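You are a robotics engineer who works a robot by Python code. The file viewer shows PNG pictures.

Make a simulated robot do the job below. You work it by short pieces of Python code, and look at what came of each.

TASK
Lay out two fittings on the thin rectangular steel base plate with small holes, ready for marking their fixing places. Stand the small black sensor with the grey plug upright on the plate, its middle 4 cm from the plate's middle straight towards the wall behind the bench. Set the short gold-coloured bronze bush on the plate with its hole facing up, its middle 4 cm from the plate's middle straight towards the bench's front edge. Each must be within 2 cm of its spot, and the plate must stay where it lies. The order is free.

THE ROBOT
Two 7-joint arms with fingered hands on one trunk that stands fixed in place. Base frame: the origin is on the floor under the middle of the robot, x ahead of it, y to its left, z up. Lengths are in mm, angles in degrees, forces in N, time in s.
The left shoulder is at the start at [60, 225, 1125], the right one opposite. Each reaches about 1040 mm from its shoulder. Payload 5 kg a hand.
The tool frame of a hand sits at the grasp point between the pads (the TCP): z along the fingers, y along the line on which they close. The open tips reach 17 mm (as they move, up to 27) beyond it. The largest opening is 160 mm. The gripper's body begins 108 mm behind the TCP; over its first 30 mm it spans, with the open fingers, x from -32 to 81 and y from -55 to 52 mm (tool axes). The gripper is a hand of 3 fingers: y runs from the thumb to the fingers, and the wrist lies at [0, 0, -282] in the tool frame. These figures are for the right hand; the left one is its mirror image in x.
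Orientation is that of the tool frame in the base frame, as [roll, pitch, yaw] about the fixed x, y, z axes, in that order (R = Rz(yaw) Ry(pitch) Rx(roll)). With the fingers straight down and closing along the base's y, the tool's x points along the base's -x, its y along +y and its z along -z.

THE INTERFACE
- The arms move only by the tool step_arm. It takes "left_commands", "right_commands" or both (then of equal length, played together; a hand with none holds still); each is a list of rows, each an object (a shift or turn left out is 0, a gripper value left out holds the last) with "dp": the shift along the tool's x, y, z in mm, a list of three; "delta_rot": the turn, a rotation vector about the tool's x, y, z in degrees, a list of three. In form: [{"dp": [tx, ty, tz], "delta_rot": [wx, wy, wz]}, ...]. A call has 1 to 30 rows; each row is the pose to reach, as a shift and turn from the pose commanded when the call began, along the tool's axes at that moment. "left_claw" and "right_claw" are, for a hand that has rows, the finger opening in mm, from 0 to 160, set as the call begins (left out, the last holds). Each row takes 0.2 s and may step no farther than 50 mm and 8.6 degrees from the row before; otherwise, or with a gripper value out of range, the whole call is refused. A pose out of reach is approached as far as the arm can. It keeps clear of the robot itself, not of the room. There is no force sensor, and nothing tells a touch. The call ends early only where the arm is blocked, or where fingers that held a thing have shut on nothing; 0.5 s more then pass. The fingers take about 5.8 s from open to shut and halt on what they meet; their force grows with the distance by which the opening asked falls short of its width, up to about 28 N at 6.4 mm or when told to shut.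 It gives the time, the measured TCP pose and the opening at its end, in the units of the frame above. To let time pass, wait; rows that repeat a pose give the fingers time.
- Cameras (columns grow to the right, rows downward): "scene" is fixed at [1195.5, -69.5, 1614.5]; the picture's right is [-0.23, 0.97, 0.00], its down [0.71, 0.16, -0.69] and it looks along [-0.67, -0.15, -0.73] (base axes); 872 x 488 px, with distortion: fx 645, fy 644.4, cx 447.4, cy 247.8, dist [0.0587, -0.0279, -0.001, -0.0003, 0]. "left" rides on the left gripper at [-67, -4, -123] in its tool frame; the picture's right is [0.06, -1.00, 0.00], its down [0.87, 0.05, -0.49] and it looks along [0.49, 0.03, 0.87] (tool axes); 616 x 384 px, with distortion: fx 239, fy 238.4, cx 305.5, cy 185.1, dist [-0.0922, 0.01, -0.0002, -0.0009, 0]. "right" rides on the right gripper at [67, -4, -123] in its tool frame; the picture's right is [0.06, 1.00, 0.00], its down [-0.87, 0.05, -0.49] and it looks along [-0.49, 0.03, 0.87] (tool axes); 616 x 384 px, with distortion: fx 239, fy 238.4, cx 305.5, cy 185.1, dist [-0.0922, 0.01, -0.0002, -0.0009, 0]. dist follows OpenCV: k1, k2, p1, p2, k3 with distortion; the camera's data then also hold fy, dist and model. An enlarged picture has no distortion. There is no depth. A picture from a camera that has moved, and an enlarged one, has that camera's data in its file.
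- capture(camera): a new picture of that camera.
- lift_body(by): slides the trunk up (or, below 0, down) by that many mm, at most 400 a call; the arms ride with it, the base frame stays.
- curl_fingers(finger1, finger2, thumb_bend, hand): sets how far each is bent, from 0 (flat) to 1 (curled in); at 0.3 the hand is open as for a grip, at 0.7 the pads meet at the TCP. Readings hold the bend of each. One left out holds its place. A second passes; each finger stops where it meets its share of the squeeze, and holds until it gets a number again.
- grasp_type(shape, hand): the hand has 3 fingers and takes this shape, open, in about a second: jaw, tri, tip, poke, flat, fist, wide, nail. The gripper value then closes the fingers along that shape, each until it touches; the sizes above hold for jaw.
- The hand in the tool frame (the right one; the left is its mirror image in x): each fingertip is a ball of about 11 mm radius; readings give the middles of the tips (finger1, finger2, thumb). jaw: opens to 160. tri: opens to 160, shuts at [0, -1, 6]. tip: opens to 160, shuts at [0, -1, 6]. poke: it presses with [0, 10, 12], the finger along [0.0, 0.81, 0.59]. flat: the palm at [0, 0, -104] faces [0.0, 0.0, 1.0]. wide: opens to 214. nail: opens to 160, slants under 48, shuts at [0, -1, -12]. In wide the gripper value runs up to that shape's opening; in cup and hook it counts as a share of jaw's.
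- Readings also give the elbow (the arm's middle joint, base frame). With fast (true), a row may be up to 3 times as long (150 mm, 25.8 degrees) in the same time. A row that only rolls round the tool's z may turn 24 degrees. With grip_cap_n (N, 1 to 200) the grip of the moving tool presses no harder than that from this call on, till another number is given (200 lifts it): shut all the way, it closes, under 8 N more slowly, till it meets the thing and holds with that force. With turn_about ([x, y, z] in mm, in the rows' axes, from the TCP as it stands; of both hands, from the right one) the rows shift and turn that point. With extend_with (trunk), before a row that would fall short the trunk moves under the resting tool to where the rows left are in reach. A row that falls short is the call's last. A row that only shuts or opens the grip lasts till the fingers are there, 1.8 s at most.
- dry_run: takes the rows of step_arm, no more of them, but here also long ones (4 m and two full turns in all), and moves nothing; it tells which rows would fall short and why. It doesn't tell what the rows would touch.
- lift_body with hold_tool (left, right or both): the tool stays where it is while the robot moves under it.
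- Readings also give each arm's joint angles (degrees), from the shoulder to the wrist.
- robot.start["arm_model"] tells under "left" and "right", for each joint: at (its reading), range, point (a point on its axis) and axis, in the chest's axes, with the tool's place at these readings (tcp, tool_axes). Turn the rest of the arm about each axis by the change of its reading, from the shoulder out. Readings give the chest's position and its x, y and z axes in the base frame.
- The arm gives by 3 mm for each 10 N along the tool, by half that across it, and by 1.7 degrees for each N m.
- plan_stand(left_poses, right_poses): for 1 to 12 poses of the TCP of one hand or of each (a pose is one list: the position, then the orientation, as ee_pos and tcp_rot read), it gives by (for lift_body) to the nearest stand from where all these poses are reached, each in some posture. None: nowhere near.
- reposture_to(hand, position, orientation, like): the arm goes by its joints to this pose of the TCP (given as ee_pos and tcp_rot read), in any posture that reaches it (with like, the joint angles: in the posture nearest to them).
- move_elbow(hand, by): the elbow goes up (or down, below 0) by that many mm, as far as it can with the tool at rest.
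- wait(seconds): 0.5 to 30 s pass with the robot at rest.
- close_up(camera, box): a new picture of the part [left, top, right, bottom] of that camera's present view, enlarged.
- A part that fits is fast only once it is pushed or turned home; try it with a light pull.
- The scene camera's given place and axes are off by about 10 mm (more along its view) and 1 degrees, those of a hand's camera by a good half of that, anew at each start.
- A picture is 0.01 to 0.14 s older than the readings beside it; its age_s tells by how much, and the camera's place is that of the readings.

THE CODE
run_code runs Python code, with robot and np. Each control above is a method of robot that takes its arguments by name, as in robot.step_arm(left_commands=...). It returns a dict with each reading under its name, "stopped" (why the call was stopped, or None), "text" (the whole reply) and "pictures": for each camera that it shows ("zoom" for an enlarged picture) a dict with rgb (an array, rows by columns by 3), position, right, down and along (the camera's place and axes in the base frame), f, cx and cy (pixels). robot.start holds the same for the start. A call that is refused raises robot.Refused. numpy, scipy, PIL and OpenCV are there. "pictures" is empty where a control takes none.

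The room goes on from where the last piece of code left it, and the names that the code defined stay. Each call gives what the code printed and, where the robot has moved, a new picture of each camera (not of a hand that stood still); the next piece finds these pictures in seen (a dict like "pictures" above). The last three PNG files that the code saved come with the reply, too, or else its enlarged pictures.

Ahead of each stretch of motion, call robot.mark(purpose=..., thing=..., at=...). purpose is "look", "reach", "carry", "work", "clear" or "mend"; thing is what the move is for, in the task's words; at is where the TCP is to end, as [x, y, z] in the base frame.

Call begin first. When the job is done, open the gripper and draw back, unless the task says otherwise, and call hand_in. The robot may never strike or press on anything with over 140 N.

Request:
begin()

```text
The code runs in /workdir/runs/start0.
clock: 0.0
left_ee_pos: [525.9, 78.0, 1188.8]
left_tcp_rot: [179.9, 0.1, 179.9]
left_grip_width: 159.7
left_shape: jaw
left_bend: [0.3, 0.3, 0.3]
left_fingertips: [[-15.4, 90.5, 6.1], [14.4, 91.4, 5.9], [0.2, -91.9, 4.6]]
left_joint angles: [-29.7, 22.1, -1.2, 87.9, -46.5, 96.3, 93.9]
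left_elbow: [222.4, 259.1, 1492.0]
right_ee_pos: [535.1, -429.0, 1159.1]
right_tcp_rot: [180.0, 0.0, -179.9]
right_grip_width: 160.0
right_shape: jaw
right_bend: [0.3, 0.3, 0.3]
right_fingertips: [[15.2, 89.9, 6.1], [-15.3, 90.1, 6.9], [0.6, -92.0, 5.1]]
right_joint angles: [13.6, 13.0, 4.5, 86.1, -49.3, 93.7, -123.5]
right_elbow: [185.2, -382.6, 1479.4]
trunk travel left (down, up): [-513.0, 77.0]
chest position: [0.6, -0.6, 1124.8]
chest axes: [[1.0, 0.0, -0.0001], [0.0, 1.0, 0.0001], [0.0001, -0.0001, 1.0]]
at 0 s; pictures: scene, right, left
```

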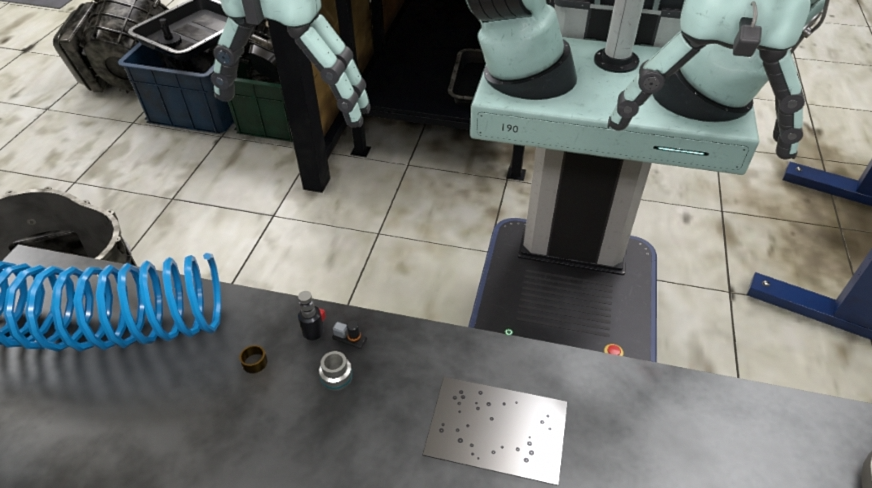

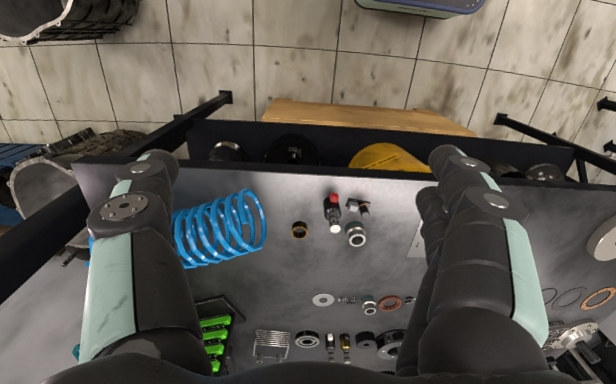

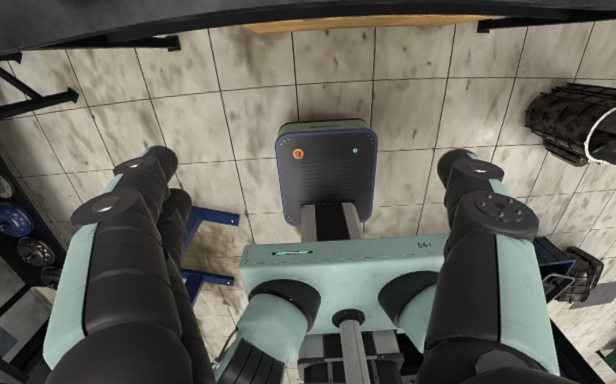

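```python
from PIL import Image
import cv2
S=robot.start
print(S.keys())
for k,p in S['pictures'].items():
    print(k,{a:(b if a!='rgb' else b.shape) for a,b in p.items()})
print(S['arm_model'])
z1=robot.close_up(camera='scene',box=[225,275,385,405])
Image.fromarray(z1['pictures']['zoom']['rgb']).save('z1.png')
print({a:(b if a!='rgb' else b.shape) for a,b in z1['pictures']['zoom'].items()})
z2=robot.close_up(camera='scene',box=[410,365,585,488])
Image.fromarray(z2['pictures']['zoom']['rgb']).save('z2.png')
z3=robot.close_up(camera='right',box=[280,180,385,260])
Image.fromarray(z3['pictures']['zoom']['rgb']).save('z3.png')
```

```text
dict_keys(['stopped', 'text', 'clock', 'left_ee_pos', 'left_tcp_rot', 'left_grip_width', 'left_shape', 'left_bend', 'left_fingertips', 'left_joint angles', 'left_elbow', 'right_ee_pos', 'right_tcp_rot', 'right_grip_width', 'right_shape', 'right_bend', 'right_fingertips', 'right_joint angles', 'right_elbow', 'trunk travel left (down, up)', 'chest position', 'chest axes', 'pictures', 'arm_model'])
scene {'position': array([1195.5,  -69.5, 1614.5]), 'right': array([-0.2253,  0.9743,  0.    ]), 'down': array([ 0.7078,  0.1637, -0.6872]), 'along': array([-0.6695, -0.1548, -0.7264]), 'f': 645.0, 'cx': 447.4, 'cy': 247.8, 'fy': 644.4, 'dist': array([ 0.0587, -0.0279, -0.001 , -0.0003,  0.    ]), 'model': 'radial', 'age_s': 0.021, 'rgb': (488, 872, 3)}
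right {'position': array([ 471.5, -433.2, 1281.2]), 'right': array([-6.33e-02,  9.98e-01, -8.00e-04]), 'down': array([0.869 , 0.0555, 0.4917]), 'along': array([ 0.4908,  0.0305, -0.8707]), 'f': 239.0, 'cx': 305.5, 'cy': 185.1, 'fy': 238.4, 'dist': array([-0.0922,  0.01  , -0.0002, -0.0009,  0.    ]), 'model': 'radial', 'age_s': 0.056, 'rgb': (384, 616, 3)}
left {'position': array([ 594.7,   72.8, 1312.7]), 'right': array([-0.0619, -0.9981, -0.0017]), 'down': array([-0.8697,  0.0531,  0.4907]), 'along': array([-0.4897,  0.0317, -0.8713]), 'f': 239.0, 'cx': 305.5, 'cy': 185.1, 'fy': 238.4, 'dist': array([-0.0922,  0.01  , -0.0002, -0.0009,  0.    ]), 'model': 'radial', 'age_s': 0.026, 'rgb': (384, 616, 3)}
{'left': {'at': [-29.68, 22.05, -1.16, 87.94, -46.53, 96.32, 93.87], 'range': [[-129.0, 129.0], [-84.0, 118.0], [-147.0, 147.0], [2.0, 147.0], [-164.0, 164.0], [-164.0, 164.0], [-172.0, 172.0]], 'point': [[59.9, 166.3, -160.4], [59.9, 224.9, 0.1], [99.2, 242.2, 112.7], [222.6, 261.3, 367.6], [327.6, 206.8, 385.2], [526.2, 77.7, 345.0], [526.2, 77.7, 275.0]], 'axis': [[-0.0001, 0.343, 0.9394], [0.4952, 0.8161, -0.2979], [-0.3262, -0.1432, -0.9344], [0.4787, 0.8273, -0.2939], [-0.8264, 0.5376, 0.1675], [0.0582, 0.864, 0.5002], [-0.0001, 0.0, 1.0]], 'slides': [False, False, False, False, False, False, False], 'tcp': [526.2, 77.6, 63.2], 'tool_axes': [[-1.0, -0.0001, -0.0001], [-0.0001, 1.0, 0.0], [0.0001, 0.0, -1.0]]}, 'right': {'at': [13.6, 13.02, 4.47, 86.09, -49.33, 93.72, -123.51], 'range': [[-129.0, 129.0], [-84.0, 118.0], [-147.0, 147.0], [2.0, 147.0], [-164.0, 164.0], [-164.0, 164.0], [-172.0, 172.0]], 'point': [[59.9, -166.2, -160.3], [59.9, -224.7, 0.1], [86.3, -271.0, 108.2], [185.3, -381.5, 350.2], [301.5, -406.7, 362.9], [535.8, -428.9, 314.5], [535.8, -428.9, 244.5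]], 'axis': [[0.0001, 0.3428, -0.9394], [0.2352, 0.913, 0.3332], [0.2189, -0.3838, 0.8971], [0.1607, 0.921, 0.3548], [0.9751, -0.0925, -0.2015], [0.4781, 0.722, -0.5001], [0.0001, 0.0, -1.0]], 'slides': [False, False, False, False, False, False, False], 'tcp': [535.8, -428.9, 32.8], 'tool_axes': [[-1.0, 0.0, -0.0001], [0.0, 1.0, 0.0], [0.0001, 0.0, -1.0]]}}
{'position': array([1195.5,  -69.5, 1614.5]), 'right': array([-0.2253,  0.9743,  0.    ]), 'down': array([ 0.7078,  0.1637, -0.6872]), 'along': array([-0.6695, -0.1548, -0.7264]), 'f': 2423.2, 'cx': 967.7, 'cy': -102.1, 'age_s': 0.021, 'rgb': (487, 872, 3)}
at 0 s; pictures: z1.png, z2.png, z3.png
```

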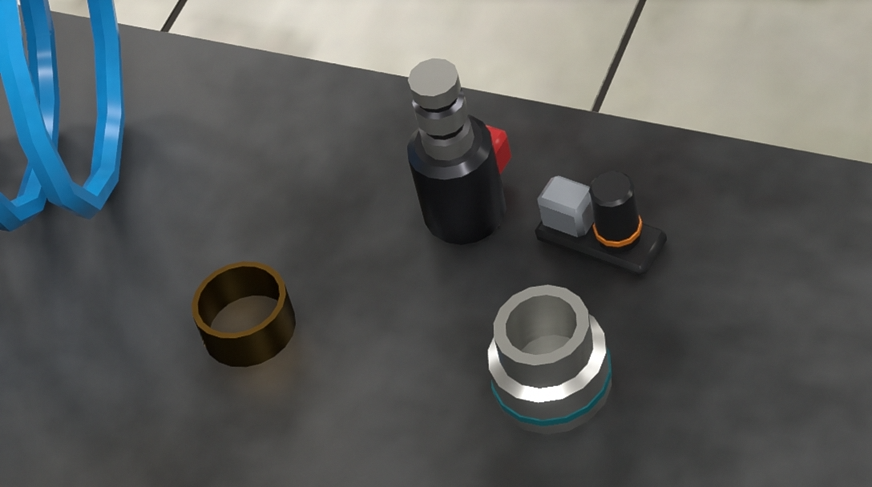

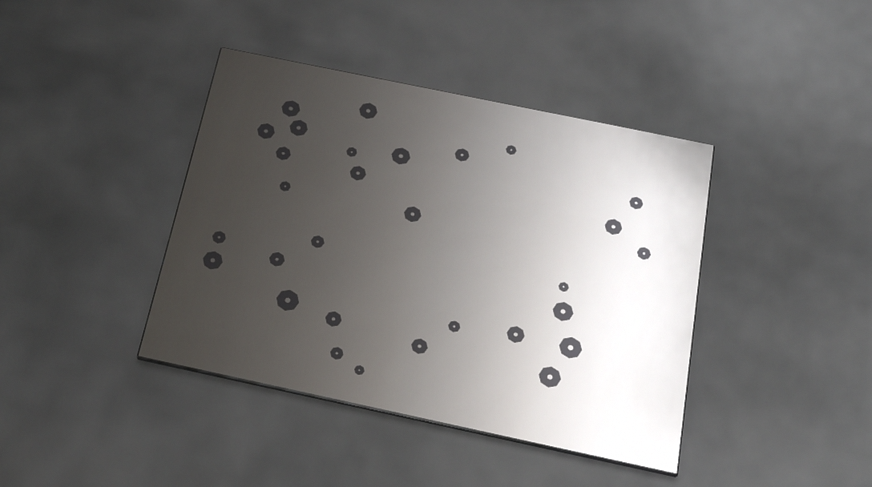

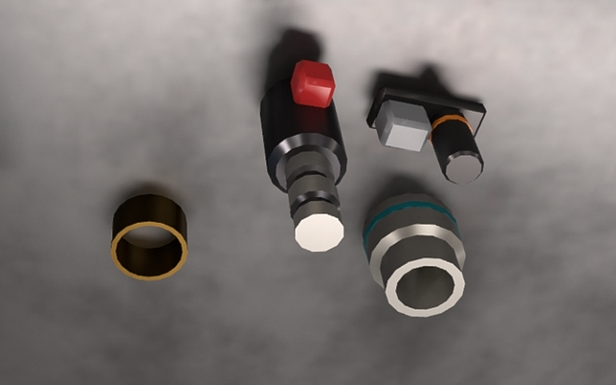

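```python
def ray(p,u,v):
    if 'dist' in p and p.get('dist') is not None:
        K=np.array([[p['f'],0,p['cx']],[0,p.get('fy',p['f']),p['cy']],[0,0,1]])
        x,y=cv2.undistortPointsIter(np.array([[[u,v]]],float),K,np.array(p['dist']),None,None,(3,100,1e-9))[0,0]
    else:
        x=(u-p['cx'])/p['f'];y=(v-p['cy'])/p.get('fy',p['f'])
    d=np.array(p['along'])+x*np.array(p['right'])+y*np.array(p['down'])
    return np.array(p['position'],float),d/np.linalg.norm(d)
def onz(p,u,v,z):
    o,d=ray(p,u,v);return o+d*(z-o[2])/d[2]
def tri(*obs):
    A=np.zeros((3,3));b=np.zeros(3);R=[ray(*o) for o in obs]
    for o,d in R:
        M=np.eye(3)-np.outer(d,d);A+=M;b+=M@o
    X=np.linalg.solve(A,b)
    return X,[round(float(np.linalg.norm(np.cross(X-o,d))),1) for o,d in R]
def proj(p,X):
    d=np.array(X,float)-p['position'];x=d@p['right']/(d@p['along']);y=d@p['down']/(d@p['along'])
    if p.get('dist') is not None:
        k1,k2,p1,p2,k3=p['dist'];r=x*x+y*y;s=1+k1*r+k2*r*r+k3*r**3
        x,y=x*s+2*p1*x*y+p2*(r+2*x*x),y*s+p1*(r+2*y*y)+2*p2*x*y
    return np.array([p['cx']+p['f']*x,p['cy']+p.get('fy',p['f'])*y])
np.set_printoptions(precision=1,suppress=True)
Z1,Z2,Z3=[z['pictures']['zoom'] for z in (z1,z2,z3)]
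print('bush top',tri((Z1,240,299),(Z3,149,250)))
print('sensor top',tri((Z1,611,188),(Z3,463,167)))
print('plug top',tri((Z1,565,192),(Z3,405,136)))
print('valve top',tri((Z1,433,77),(Z3,319,232)))
print('steel top',tri((Z1,541,324),(Z3,425,287)))
z4=robot.close_up(camera='right',box=[240,270,440,384]);Image.fromarray(z4['pictures']['zoom']['rgb']).save('z4.png')
Image.fromarray(S['pictures']['right']['rgb']).resize((1540,960),Image.LANCZOS).save('r.png')
z5=robot.close_up(camera='scene',box=[310,305,390,355]);Image.fromarray(z5['pictures']['zoom']['rgb']).save('z5.png')
```

```text
bush top (array([ 790. , -423.5,  911.1]), [2.1, 2.1])
sensor top (array([ 727.1, -306.1,  927.9]), [0.0, 0.0])
plug top (array([ 723.3, -326.6,  914.1]), [0.4, 0.4])
valve top (array([ 726.4, -366.3,  971.6]), [1.0, 1.0])
steel top (array([ 787.3, -310.5,  929.8]), [0.5, 0.5])
at 0 s; pictures: z4.png, r.png, z5.png
```

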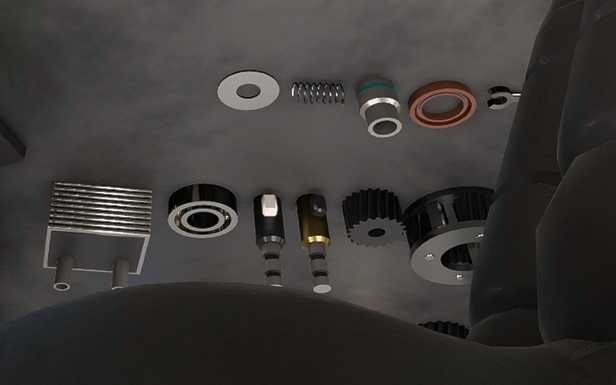

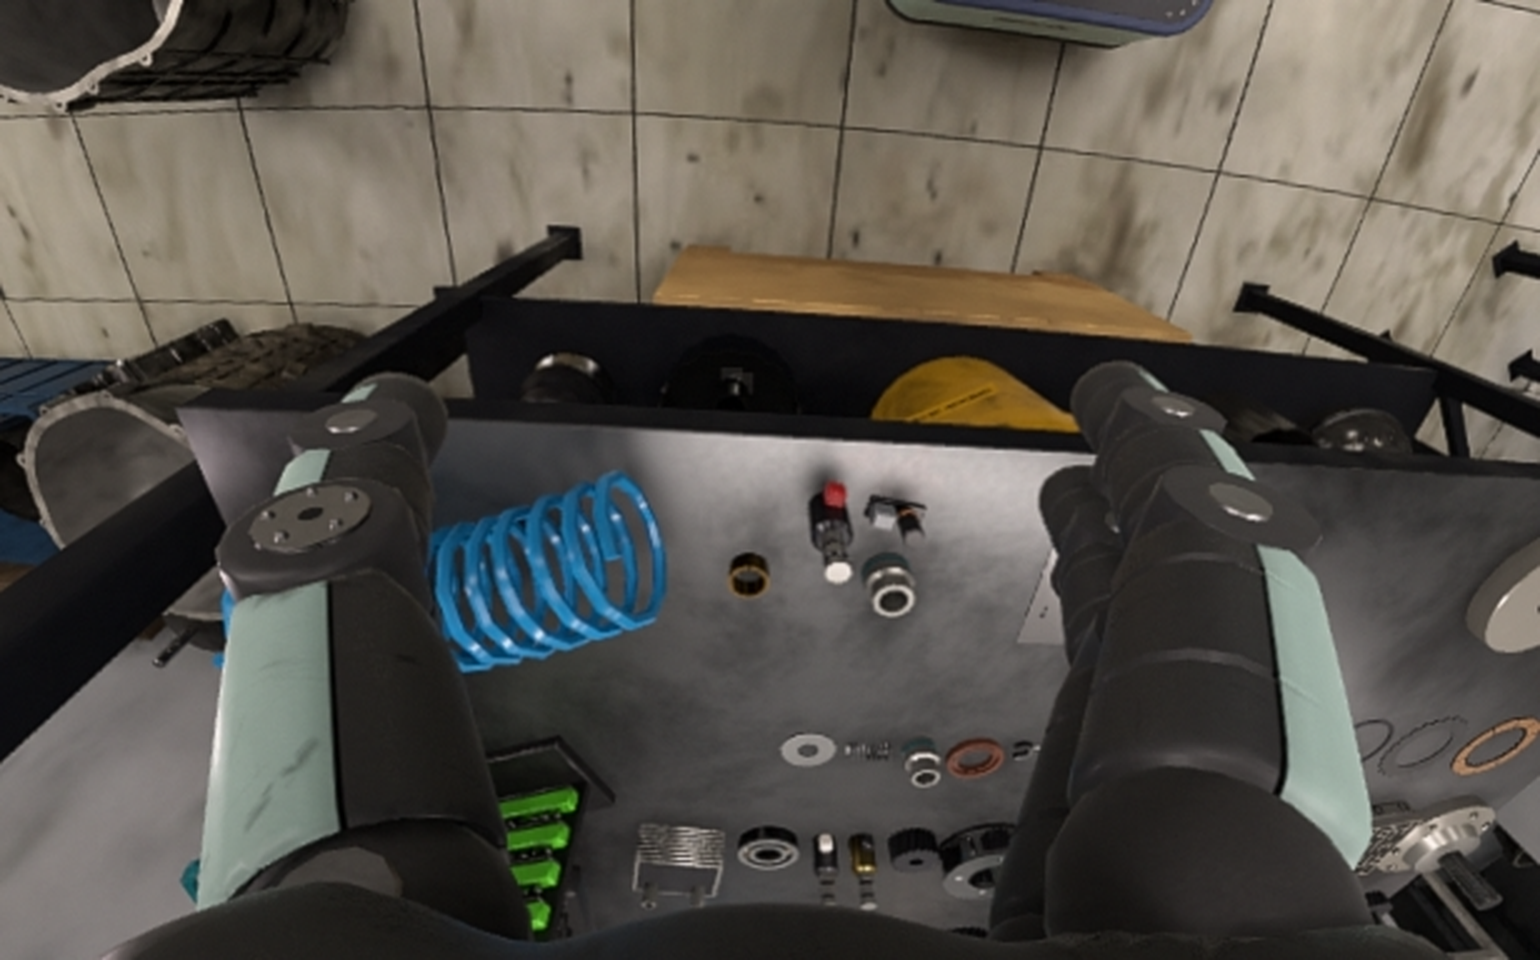

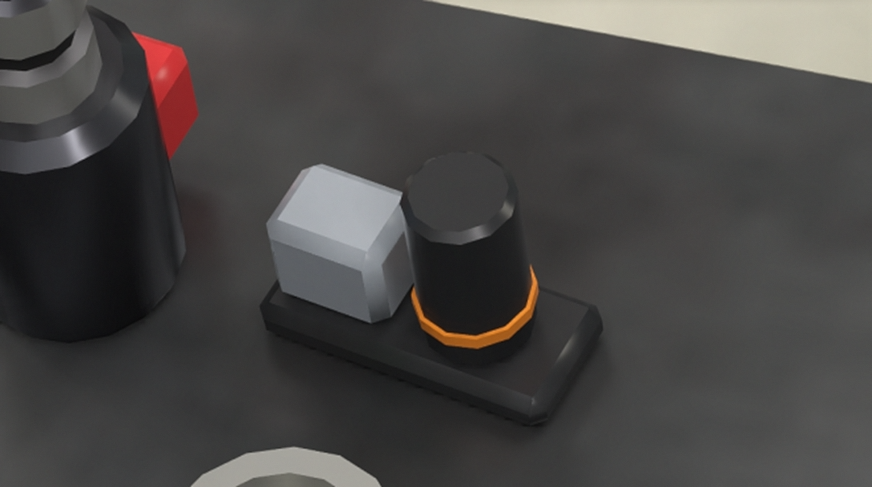

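```python
Z5=z5['pictures']['zoom']
Z6=robot.close_up(camera='right',box=[385,215,465,265])['pictures']['zoom'];Image.fromarray(Z6['rgb']).save('z6.png')
Z7=robot.close_up(camera='right',box=[325,185,390,225])['pictures']['zoom'];Image.fromarray(Z7['rgb']).resize((1232,768),Image.LANCZOS).save('z7.png')
Z8=robot.close_up(camera='scene',box=[215,335,295,385])['pictures']['zoom'];Image.fromarray(Z8['rgb']).save('z8.png')
print(Z7['rgb'].shape)
```

```text
(385, 616, 3)
at 0 s; pictures: z6.png, z7.png, z8.png
```

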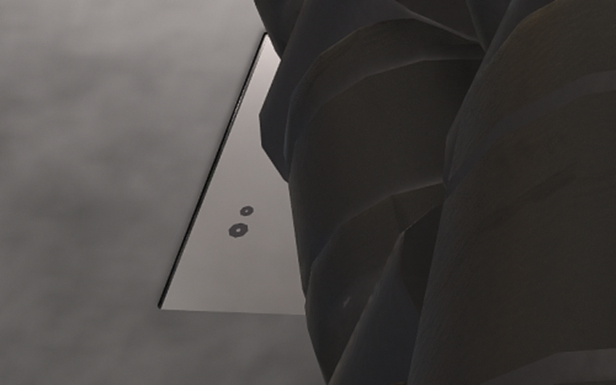

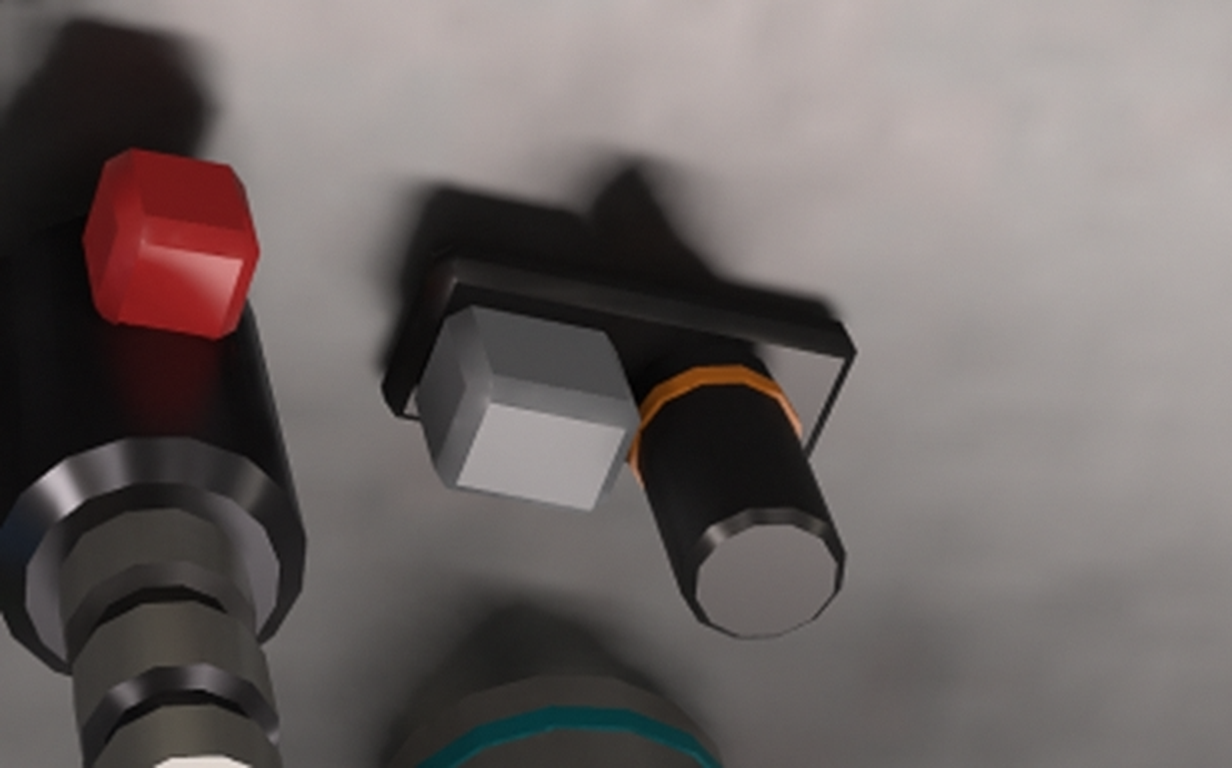

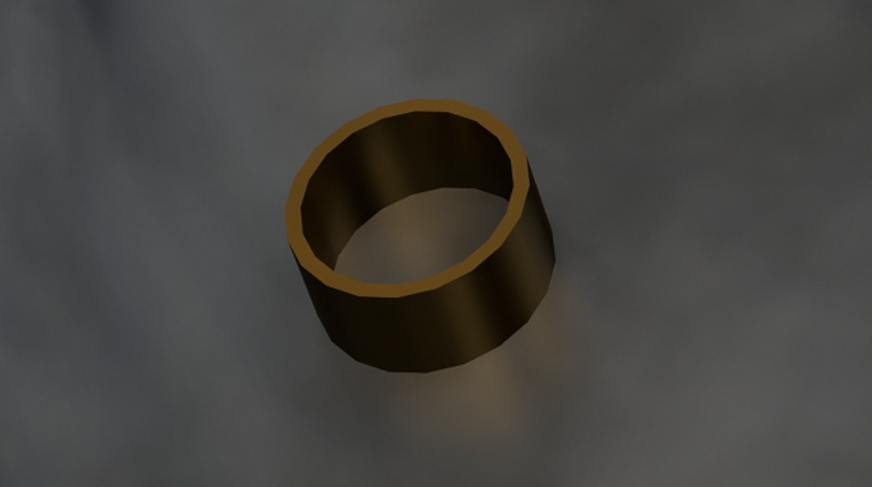

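```python
print('corner far',tri((Z2,138,356),(Z6,161,309)))
print('corner near',tri((Z2,221,47),(Z6,267,34)))
print('hole',tri((Z2,212.5,260),(Z6,238,230)))
print('hole',tri((Z2,219,237),(Z6,246.5,211)))
for zt in (885,892):
    C=[onz(Z2,*uv,zt) for uv in [(221,47),(714,145),(678,473),(138,356)]]
    print(zt,C,np.mean(C,0),[np.linalg.norm(C[i]-C[i-1]) for i in range(4)])
sc=S['pictures']['scene'];rc=S['pictures']['right']
print('edge scene',[onz(sc,*uv,888) for uv in [(232,283),(470,326),(660,363),(868,401)]], onz(Z1,165,32,888),onz(Z1,870,163,888))
print('edge right',[onz(rc,u/2.5,v/2.5,888) for u,v in [(180,408),(450,420),(750,436),(1050,453),(1300,465)]])
print('bush rim',[onz(Z8,*uv,911) for uv in [(286,217),(529,178),(425,98),(390,298)]])
for z in (886,888,890,892): print(z,onz(Z8,418,373,z))
print('flange', [onz(Z5,*uv,893) for uv in [(262,308),(540,410),(601,315)]],[onz(Z7,u/2,v/2,893) for u,v in [(450,270),(855,350),(388,405)]])
print('plug top',[onz(Z5,*uv,914) for uv in [(277,221),(366,251),(403,194),(308,167)]])
print('cyl top',[onz(Z5,*uv,926) for uv in [(401,197),(517,195)]])
```

```text
corner far (array([ 865.1, -175.5,  896. ]), [0.2, 0.2])
corner near (array([ 755.4, -175.4,  894.5]), [1.1, 1.1])
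hole (array([ 830. , -161.1,  895.8]), [0.4, 0.4])
hole (array([ 822.1, -160.9,  895.7]), [0.5, 0.5])
885 [array([ 750.3, -177.6,  885. ]), array([750.1, -16.6, 885. ]), array([859.6, -15.9, 885. ]), array([ 860.1, -177.3,  885. ])] [805.  -96.8 885. ] [np.float64(109.79550781230287), np.float64(161.06788913734565), np.float64(109.44523251333747), np.float64(161.36748777845906)]
892 [array([ 754.6, -176.6,  892. ]), array([754.4, -17.1, 892. ]), array([862.8, -16.4, 892. ]), array([ 863.3, -176.2,  892. ])] [808.8 -96.6 892. ] [np.float64(108.74195256256165), np.float64(159.52234393657605), np.float64(108.39503836996059), np.float64(159.819067744944)]
edge scene [array([ 666.4, -515.8,  888. ]), array([ 664.8, -160. ,  888. ]), array([666.8,  95.9, 888. ]), array([664.4, 345.2, 888. ])] [ 667.4 -514.7  888. ] [ 667.1 -229.2  888. ]
edge right [array([ 673. , -881.2,  888. ]), array([ 671.5, -654.9,  888. ]), array([ 671.1, -431. ,  888. ]), array([ 670.6, -201.2,  888. ]), array([667.2,  21.8, 888. ])]
bush rim [array([ 796.5, -436.1,  911. ]), array([ 783.5, -407.2,  911. ]), array([ 774.6, -426.2,  911. ]), array([ 805.1, -417.2,  911. ])]
886 [ 801.4 -420.8  886. ]
888 [ 802.5 -419.8  888. ]
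890 [ 803.6 -418.9  890. ]
892 [ 804.6 -417.9  892. ]
flange [array([ 728. , -338.4,  893. ]), array([ 735.5, -295.2,  893. ]), array([ 718.4, -291.9,  893. ])] [array([ 716.1, -333.3,  893. ]), array([ 723.3, -289.4,  893. ]), array([ 733.3, -337.3,  893. ])]
plug top [array([ 727.3, -333.6,  914. ]), array([ 729.4, -320. ,  914. ]), array([ 719.1, -318.3,  914. ]), array([ 717.7, -332.6,  914. ])]
cyl top [array([ 727.8, -314.1,  926. ]), array([ 723.9, -298.9,  926. ])]
at 0 s; pictures: none, as the robot has not moved
```

```python
from scipy.spatial.transform import Rotation as Rot, Slerp
R0=np.array([[-1,0,0],[0,1,0],[0,0,-1.]])
def ori(ydir,tilt=0,tdir=0):
    R=Rot.from_euler('z',ydir-90,degrees=True).as_matrix()@R0
    t=np.radians(tdir);ax=np.array([np.sin(t),-np.cos(t),0])
    return Rot.from_rotvec(ax*np.radians(tilt)).as_matrix()@R
def rpy(R):return Rot.from_matrix(R).as_euler('xyz',degrees=True)
def pose(r,h='right'):return np.array(r[h+'_ee_pos'],float),Rot.from_euler('xyz',r[h+'_tcp_rot'],degrees=True).as_matrix()
def row(P0,Rr0,P,R):return {'dp':[float(v) for v in Rr0.T@(np.array(P)-P0)],'delta_rot':[float(v) for v in Rot.from_matrix(Rr0.T@R).as_rotvec(degrees=True)]}
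cmdP,cmdR=pose(S)
print(ori(90,8,0).round(2).tolist())
print('coil end',tri((sc,208,256),(rc,617/2.5,556/2.5)))
print([onz(sc,221,300,z) for z in (920,940,960)],[onz(rc,665/2.5,565/2.5,z) for z in (920,940,960)])
for t in (4,6,8):
    seq=[([783,-422,990],ori(90,t,0)),([790,-422,916],ori(90,t,0)),([790,-422,1010],ori(90,t,0)),([770,-96,990],ori(90,t,0)),([770,-96,919],ori(90,t,0))]
    print(t,robot.dry_run(right_commands=[row(cmdP,cmdR,*s) for s in seq])['text'])
seq+=[([760,-96,1000],ori(90,8,0)),([715,-306,1000],ori(137,15,-10)),([727,-306,925],ori(137,15,-10)),([727,-306,1000],ori(137,15,-10)),([845,-90,980],ori(147,15,0)),([850,-90,928],ori(147,15,0))]
print(robot.dry_run(right_commands=[row(cmdP,cmdR,*s) for s in seq]))
```

```text
[[-0.99, 0.0, 0.14], [0.0, 1.0, 0.0], [-0.14, 0.0, -0.99]]
coil end (array([ 705.4, -506.5,  991. ]), [2.7, 2.7])
[array([ 721.1, -496.9,  920. ]), array([ 734.8, -484.6,  940. ]), array([ 748.5, -472.3,  960. ])] [array([ 770.8, -491. ,  920. ]), array([ 754.2, -487.8,  940. ]), array([ 737.7, -484.6,  960. ])]
4 every row is in reach
right fingertips at the last pose, as now bent (base frame): [[757.0, -6.0, 910.0], [787.0, -6.0, 912.0], [772.0, -188.0, 913.0]]
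6 every row is in reach
right fingertips at the last pose, as now bent (base frame): [[757.0, -6.0, 909.0], [787.0, -6.0, 913.0], [772.0, -188.0, 913.0]]
8 every row is in reach
right fingertips at the last pose, as now bent (base frame): [[758.0, -6.0, 909.0], [787.0, -6.0, 913.0], [772.0, -188.0, 913.0]]
{'stopped': None, 'text': 'every row is in reach\nright fingertips at the last pose, as now bent (base frame): [[772.0, -54.0, 899.0], [788.0, -29.0, 903.0], [927.0, -141.0, 942.0]]', 'every row is in reach': '', 'right fingertips at the last pose, as now bent (base frame)': [[772.0, -54.0, 899.0], [788.0, -29.0, 903.0], [927.0, -141.0, 942.0]], 'pictures': {}}
at 0 s; pictures: scene
```

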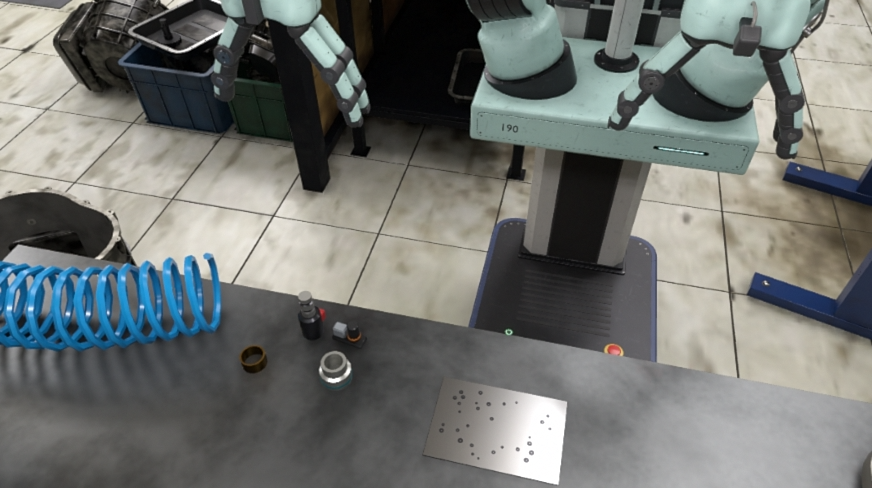

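```python
from scipy.special import comb
def bez(pts,n=400):
    pts=np.array(pts,float);k=len(pts)-1;t=np.linspace(0,1,n)[:,None]
    return sum(comb(k,i)*t**i*(1-t)**(k-i)*pts[i] for i in range(k+1))
def plan(ctrl,R,n,rs=(0,1)):
    c=bez([cmdP]+list(ctrl));L=np.r_[0,np.cumsum(np.linalg.norm(np.diff(c,axis=0),axis=1))]
    sl=Slerp([0,1],Rot.from_matrix([cmdR,R]));out=[]
    for i in range(1,n+1):
        s=0.5-0.5*np.cos(np.pi*i/n)
        P=np.array([np.interp(s*L[-1],L,c[:,j]) for j in range(3)])
        out.append((P,sl(float(np.clip((s-rs[0])/(rs[1]-rs[0]),0,1))).as_matrix()))
    return out
log=[]
def show(r):
    print('stopped',r['stopped'],'clock',r['clock'])
    for k in ('right_ee_pos','right_tcp_rot','right_grip_width','right_bend','right_fingertips','right_joint angles','right_elbow','chest position'):print(k,r.get(k))
    P,R=pose(r);print('tips base',[P+R@np.array(t) for t in r['right_fingertips']])
def go(ctrl,R,n,rs=(0,1),**kw):
    global cmdP,cmdR
    pl=plan(ctrl,R,n,rs)
    r=robot.step_arm(right_commands=[row(cmdP,cmdR,*s) for s in pl],**kw)
    if r['stopped']: print(r['text']);cmdP,cmdR=pose(r)
    else: cmdP,cmdR=pl[-1]
    log.append(r);show(r);return r
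Rb=ori(96,6,0)
robot.mark(purpose='reach',thing='bronze bush',at=[782,-422,1015])
r1=go([[740,-424,1140],[782,-422,1015]],Rb,18,right_claw=48)
```

```text
stopped None clock 4.1
right_ee_pos [784.4, -423.4, 1013.6]
right_tcp_rot [-179.3, 6.1, -174.1]
right_grip_width 49.1
right_bend [0.58, 0.58, 0.58]
right_fingertips [[15.4, 34.8, 5.5], [-15.2, 35.3, 6.2], [0.1, -35.2, 4.6]]
right_joint angles [11.9, 55.0, 4.7, 36.9, -51.5, 94.9, -132.3]
right_elbow [405.3, -357.9, 1291.3]
chest position [0.7, -0.6, 1124.8]
tips base [array([ 766.2, -390.4, 1006.1]), array([ 796.5, -386.7, 1008.6]), array([ 788.4, -458.4, 1009.4])]
at 4 s; pictures: scene, right
```

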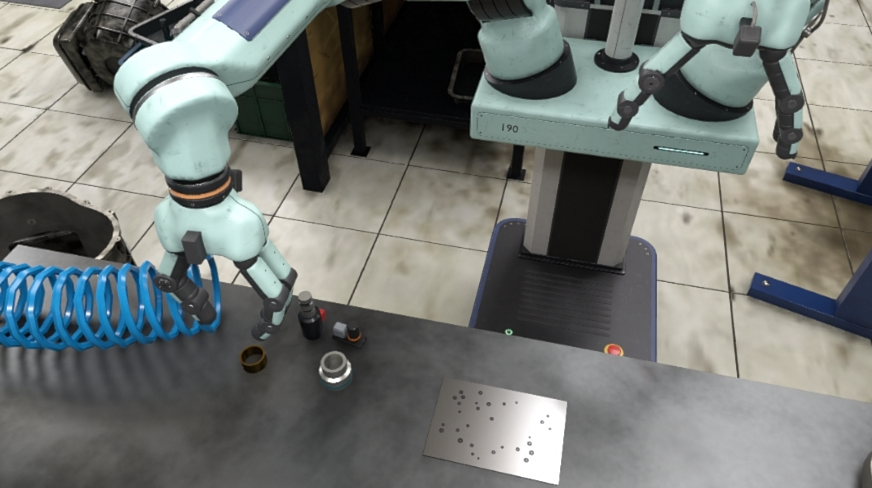

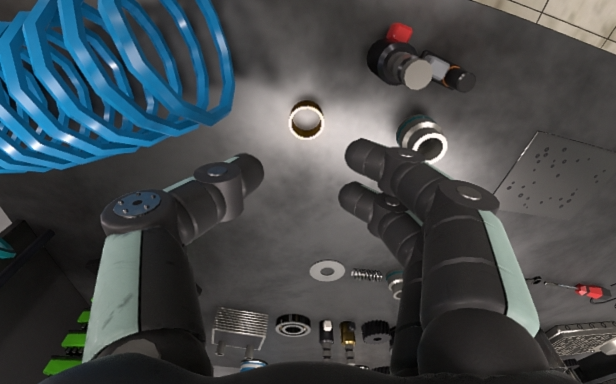

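```python
def cu(cam,box,name=None,s=1):
    p=robot.close_up(camera=cam,box=box)['pictures']['zoom']
    if name:
        im=Image.fromarray(p['rgb']);im.resize((im.width*s,im.height*s),Image.LANCZOS).save(name)
    return p
rc1=seen['right']
A1=cu('right',[270,15,490,175],'a1.png',2)
A2=cu('right',[480,120,616,230],'a2.png',2)
A3=cu('scene',[130,220,380,390],'a3.png',2)
print(rc1['position'],rc1['along'].round(3).tolist(),rpy(Rb))
```

```text
[ 705.2 -434.2 1128.6] [0.574, 0.079, -0.815] [-179.4    6.  -174. ]
at 4 s; pictures: a1.png, a2.png, a3.png
```

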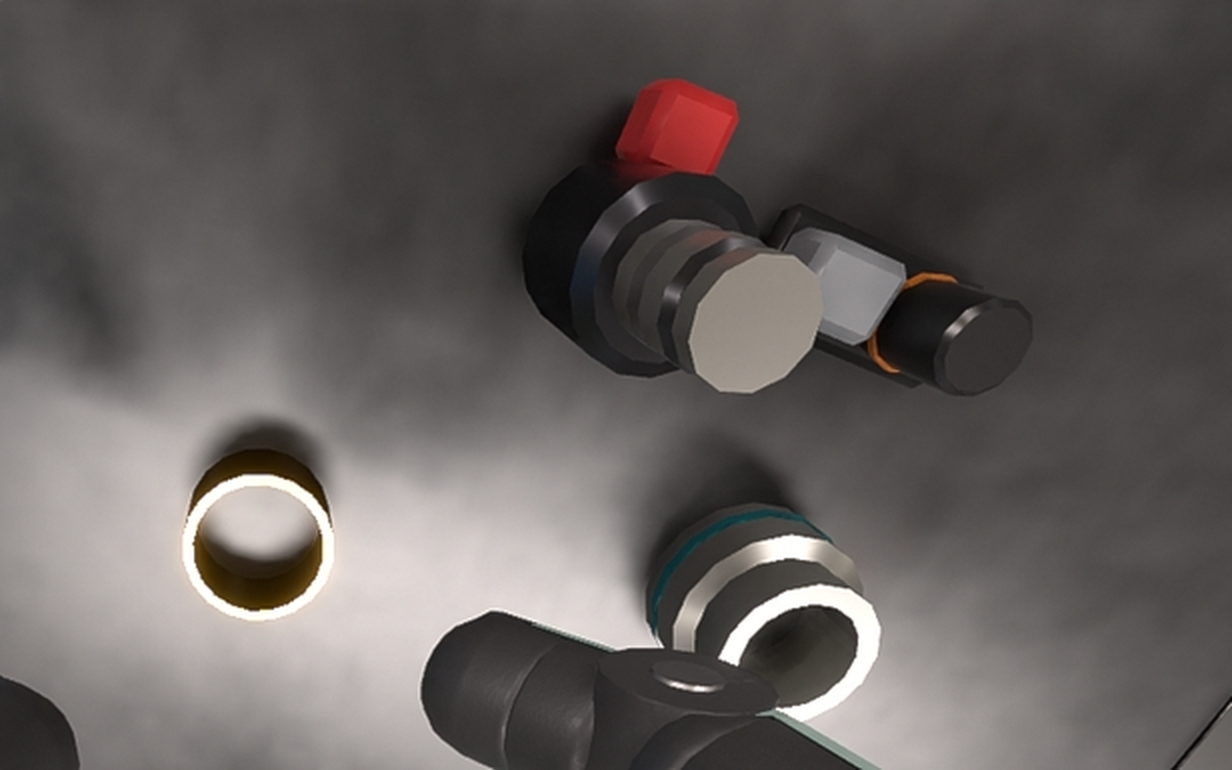

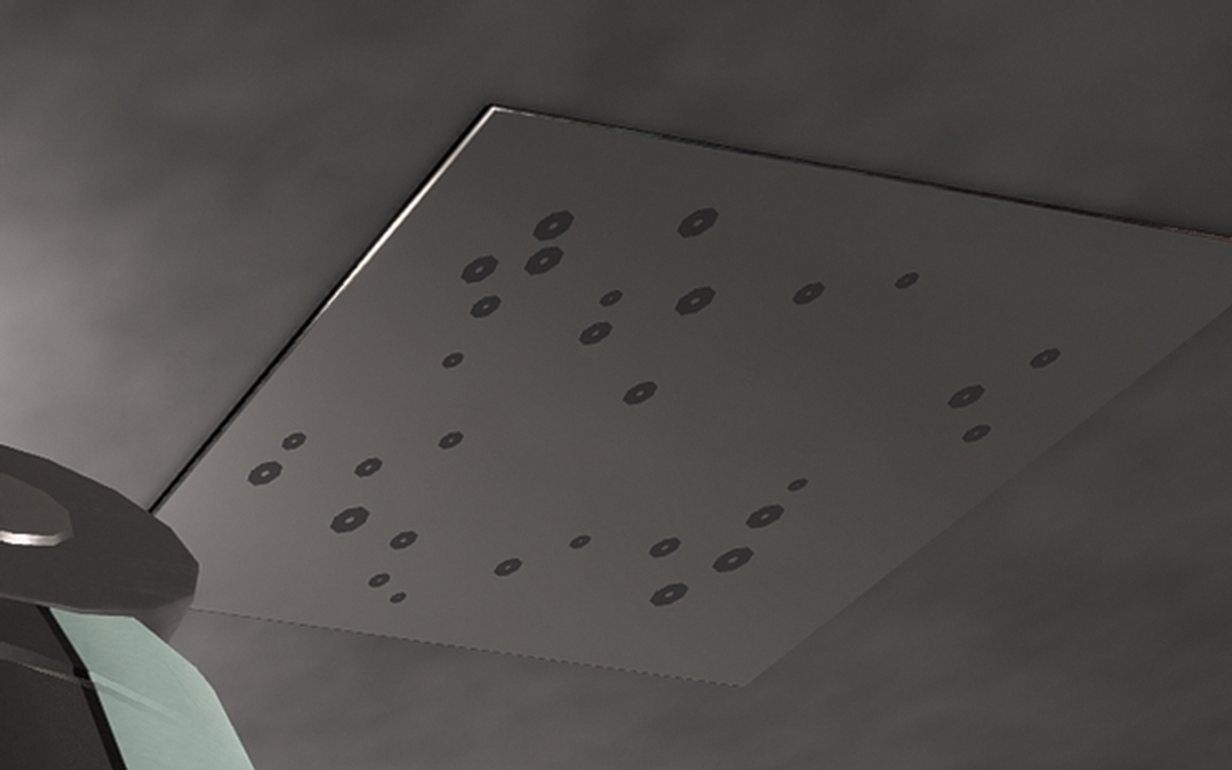

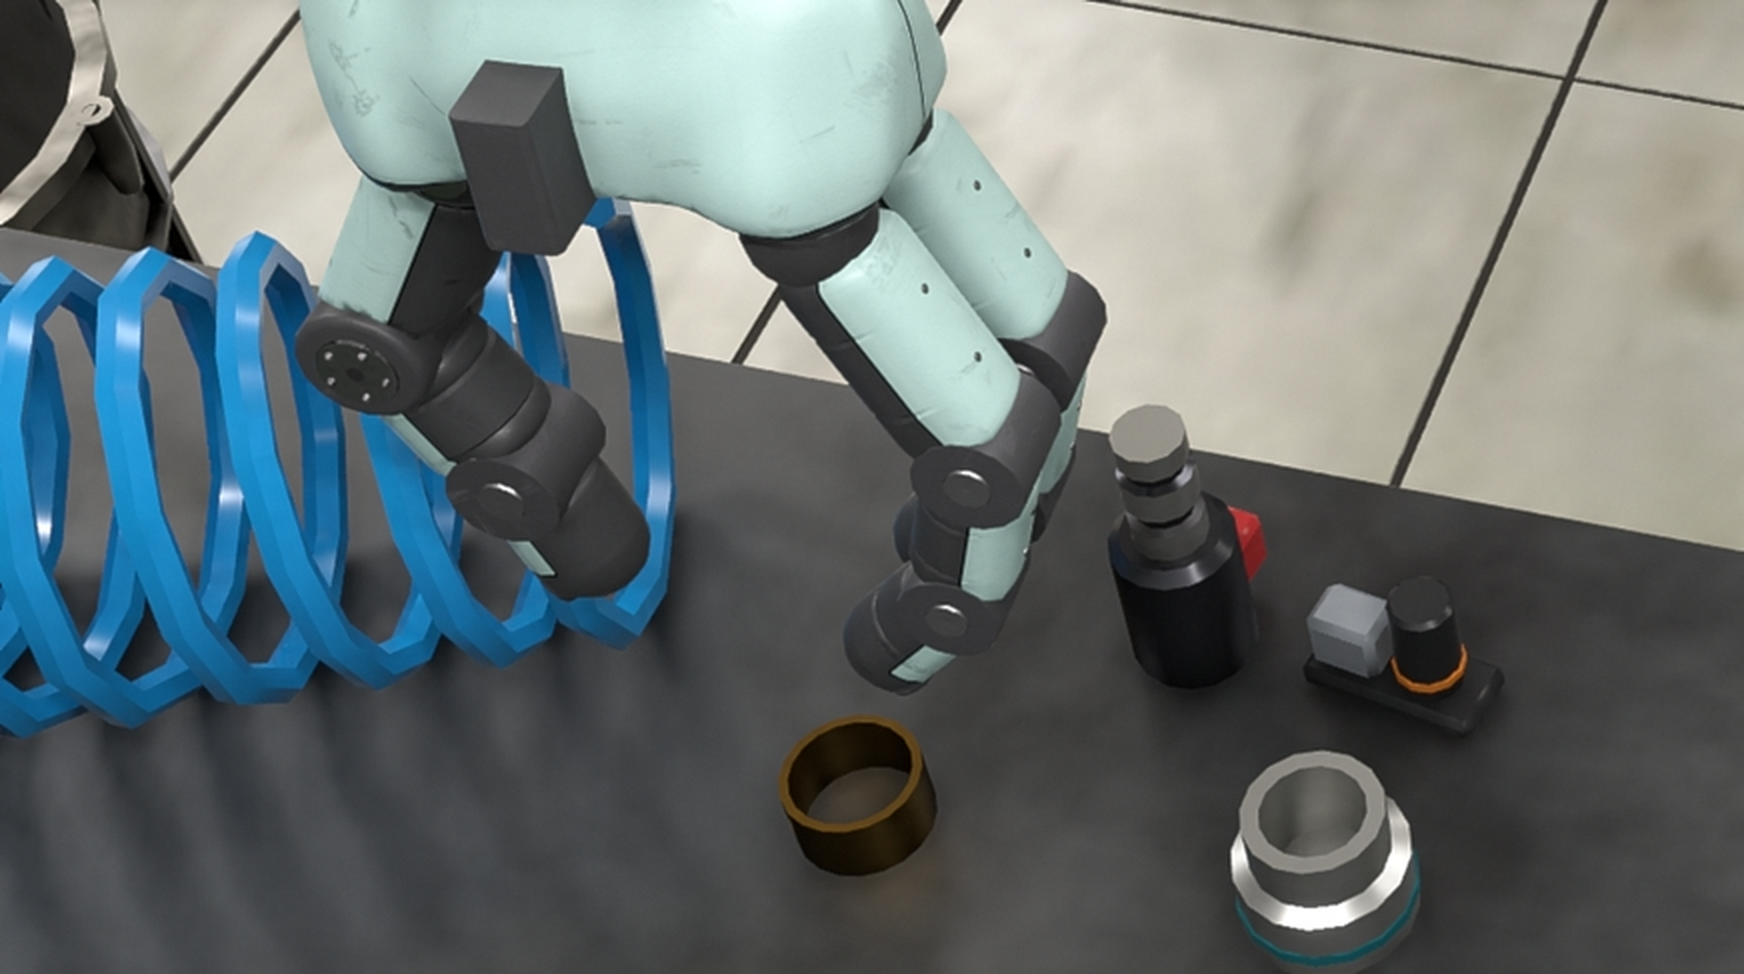

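```python
from scipy.optimize import least_squares
# observations: name, picture, u, v, view id ('s' scene or index of hand pose)
OBS=[]
def ob(p,vid,d,s=1):
    for k,(u,v) in d.items():OBS.append((k,p,(u+0.5)/s-0.5,(v+0.5)/s-0.5,vid))
ob(Z1,'s',dict(valve=(433,77),steel=(541,324)))
ob(Z8,'s',dict(bush=(407.5,198)))
ob(Z5,'s',dict(cyl=(459,192),plug=(339,209)))
ob(Z2,'s',dict(c0=(221,47),c3=(138,356),c2=(678,473),h1=(212.5,260),h2=(219,237),h3=(291,108.5),h4=(368,111),h5=(412.5,214),h6=(287.5,300),h7=(549.5,377),h8=(636,203),h9=(511,150)))
ob(Z3,0,dict(bush=(149,250),valve=(319,232),steel=(425,287)))
ob(Z7,0,dict(cyl=(767,580),plug=(541,456)),2)
ob(Z6,0,dict(c0=(267,34),c3=(161,309),h1=(238,230),h2=(246.5,211)))
ob(A1,1,dict(bush=(258,547),valve=(756,323),cyl=(987,349),steel=(800,653)),2)
ob(A2,1,dict(c0=(492,107),c2=(745,686),h1=(265,473),h2=(294,441),h3=(553,225),h4=(698,222),h5=(640,393),h6=(350,519),h7=(669,594),h8=(1045,358),h9=(907,280)),2)
def BA():
    names=sorted({o[0] for o in OBS});nv=1+max(o[4] for o in OBS if o[4]!='s')
    X0=np.array([tri(*[o[1:4] for o in OBS if o[0]==n])[0] for n in names])
    pre=[]
    for n,p,u,v,vid in OBS:
        o,d=ray(p,u,v);C=np.array([p['right'],p['down'],p['along']]).T
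        pre.append((names.index(n),o,C,C.T@d,vid))
    pl=[i for i,n in enumerate(names) if n[0] in 'ch' and n[1].isdigit()]
    def f(x):
        s=x[:6];h=x[6:12];V=x[12:12+6*nv].reshape(-1,6);X=x[12+6*nv:].reshape(-1,3)
        res=[s[:3]/[7,7,12],s[3:]/0.7,h[:3]/3.5,h[3:]/0.4,(V[:,:3]/0.7).ravel(),(V[:,3:]/0.08).ravel(),(X[pl,2]-X[pl,2].mean())/0.2]
        for i,o,C,dc,vid in pre:
            e=s if vid=='s' else h+V[vid]
            d=C@Rot.from_rotvec(e[3:],degrees=True).apply(dc);w=X[i]-(o+C@e[:3])
            res.append(np.cross(d,w/np.linalg.norm(w))/(0.0004 if vid=='s' else 0.0012))
        return np.concatenate(res)
    r=least_squares(f,np.r_[np.zeros(12+6*nv),X0.ravel()],loss='soft_l1',f_scale=2)
    sd=np.sqrt(np.diag(np.linalg.inv(r.jac.T@r.jac)))
    print('cost',r.cost,'scene',r.x[:6].round(2).tolist(),'hand',r.x[6:12].round(2).tolist())
    X=r.x[12+6*nv:].reshape(-1,3);SD=sd[12+6*nv:].reshape(-1,3)
    for n,a,b in zip(names,X,SD):print(n,a,b)
    return dict(zip(names,X)),r.x[:6],r.x[6:12]
PT,eS,eH=BA()
def fix(p,e):
    C=np.array([p['right'],p['down'],p['along']]).T;C2=C@Rot.from_rotvec(e[3:],degrees=True).as_matrix()
    return {**p,'position':p['position']+C@e[:3],'right':C2[:,0],'down':C2[:,1],'along':C2[:,2]}
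P1,R1=pose(r1)
def ontool(p,u,v,x,P,R):
    o,d=ray(p,u,v);o=R.T@(o-P);d=R.T@d;return o+d*(x-o[0])/d[0]
for uv,x in [((405,154),27),((467,193),28),((215,171),13),((138,203),14)]:print('hand',ontool(fix(rc1,eH),*uv,x,P1,R1))
for uv,x in [((946,620),-27),((965,487),-28),((502,500),-13),((355,375),-14)]:print('scene',ontool(fix(A3,eS),uv[0]/2,uv[1]/2,x,P1,R1))
A4=cu('right',[60,0,280,170],'a4.png',2)
A5=cu('right',[215,110,405,230])
im=cv2.resize(A5['rgb'],None,fx=2,fy=2,interpolation=cv2.INTER_CUBIC)
for t in r1['right_fingertips']:
    for p,col in ((A5,(255,0,0)),(fix(A5,eH),(0,255,0))):
        X=P1+R1@np.array(t);uv=proj(p,X)*2;rr=11*p['f']*2/((X-p['position'])@p['along'])
        cv2.circle(im,(int(uv[0]),int(uv[1])),int(rr),col,1)
Image.fromarray(im).save('a5.png')
```

```text
cost 3.431666811894302 scene [-0.65, -2.54, -4.24, 0.61, 0.08, 0.07] hand [0.06, -0.1, 0.88, -0.15, 0.39, 0.17]
bush [ 783.4 -422.7  921.1] [3.5 3.5 4.1]
c0 [ 750.1 -177.2  904.9] [3.4 3.5 4.2]
c2 [858.9 -18.1 904.9] [3.6 3.9 4.2]
c3 [ 858.9 -176.9  904.9] [3.5 3.5 4.2]
cyl [ 721.1 -306.7  939.4] [3.4 3.4 4. ]
h1 [ 824.1 -162.6  905. ] [3.4 3.5 4.2]
h2 [ 816.2 -162.4  905. ] [3.4 3.5 4.2]
h3 [ 767.4 -150.4  905. ] [3.4 3.6 4.2]
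h4 [ 762.7 -126.4  905. ] [3.4 3.6 4.2]
h5 [ 795.3 -106.3  905. ] [3.4 3.7 4.2]
h6 [ 831.7 -137.7  904.9] [3.4 3.6 4.2]
h7 [838.3 -57.9 904.9] [3.5 3.8 4.2]
h8 [776.1 -39.8 905. ] [3.5 3.9 4.2]
h9 [766.4 -80.2 905. ] [3.5 3.8 4.2]
plug [ 717.7 -326.6  925.5] [3.4 3.4 4.1]
steel [ 780.3 -311.1  939.2] [3.4 3.4 4. ]
valve [ 719.7 -366.7  981.4] [3.4 3.4 3.9]
hand [ 27.   47.9 -15.4]
hand [ 28.   56.7 -52.9]
hand [ 13.  -44.7 -16.8]
hand [ 14.  -64.5 -48.8]
scene [-27.   52.4  -6.8]
scene [-28.   62.8 -46.9]
scene [-13.  -44.7 -12.4]
scene [-14.  -66.8 -45.3]
at 4 s; pictures: a4.png, a5.png
```

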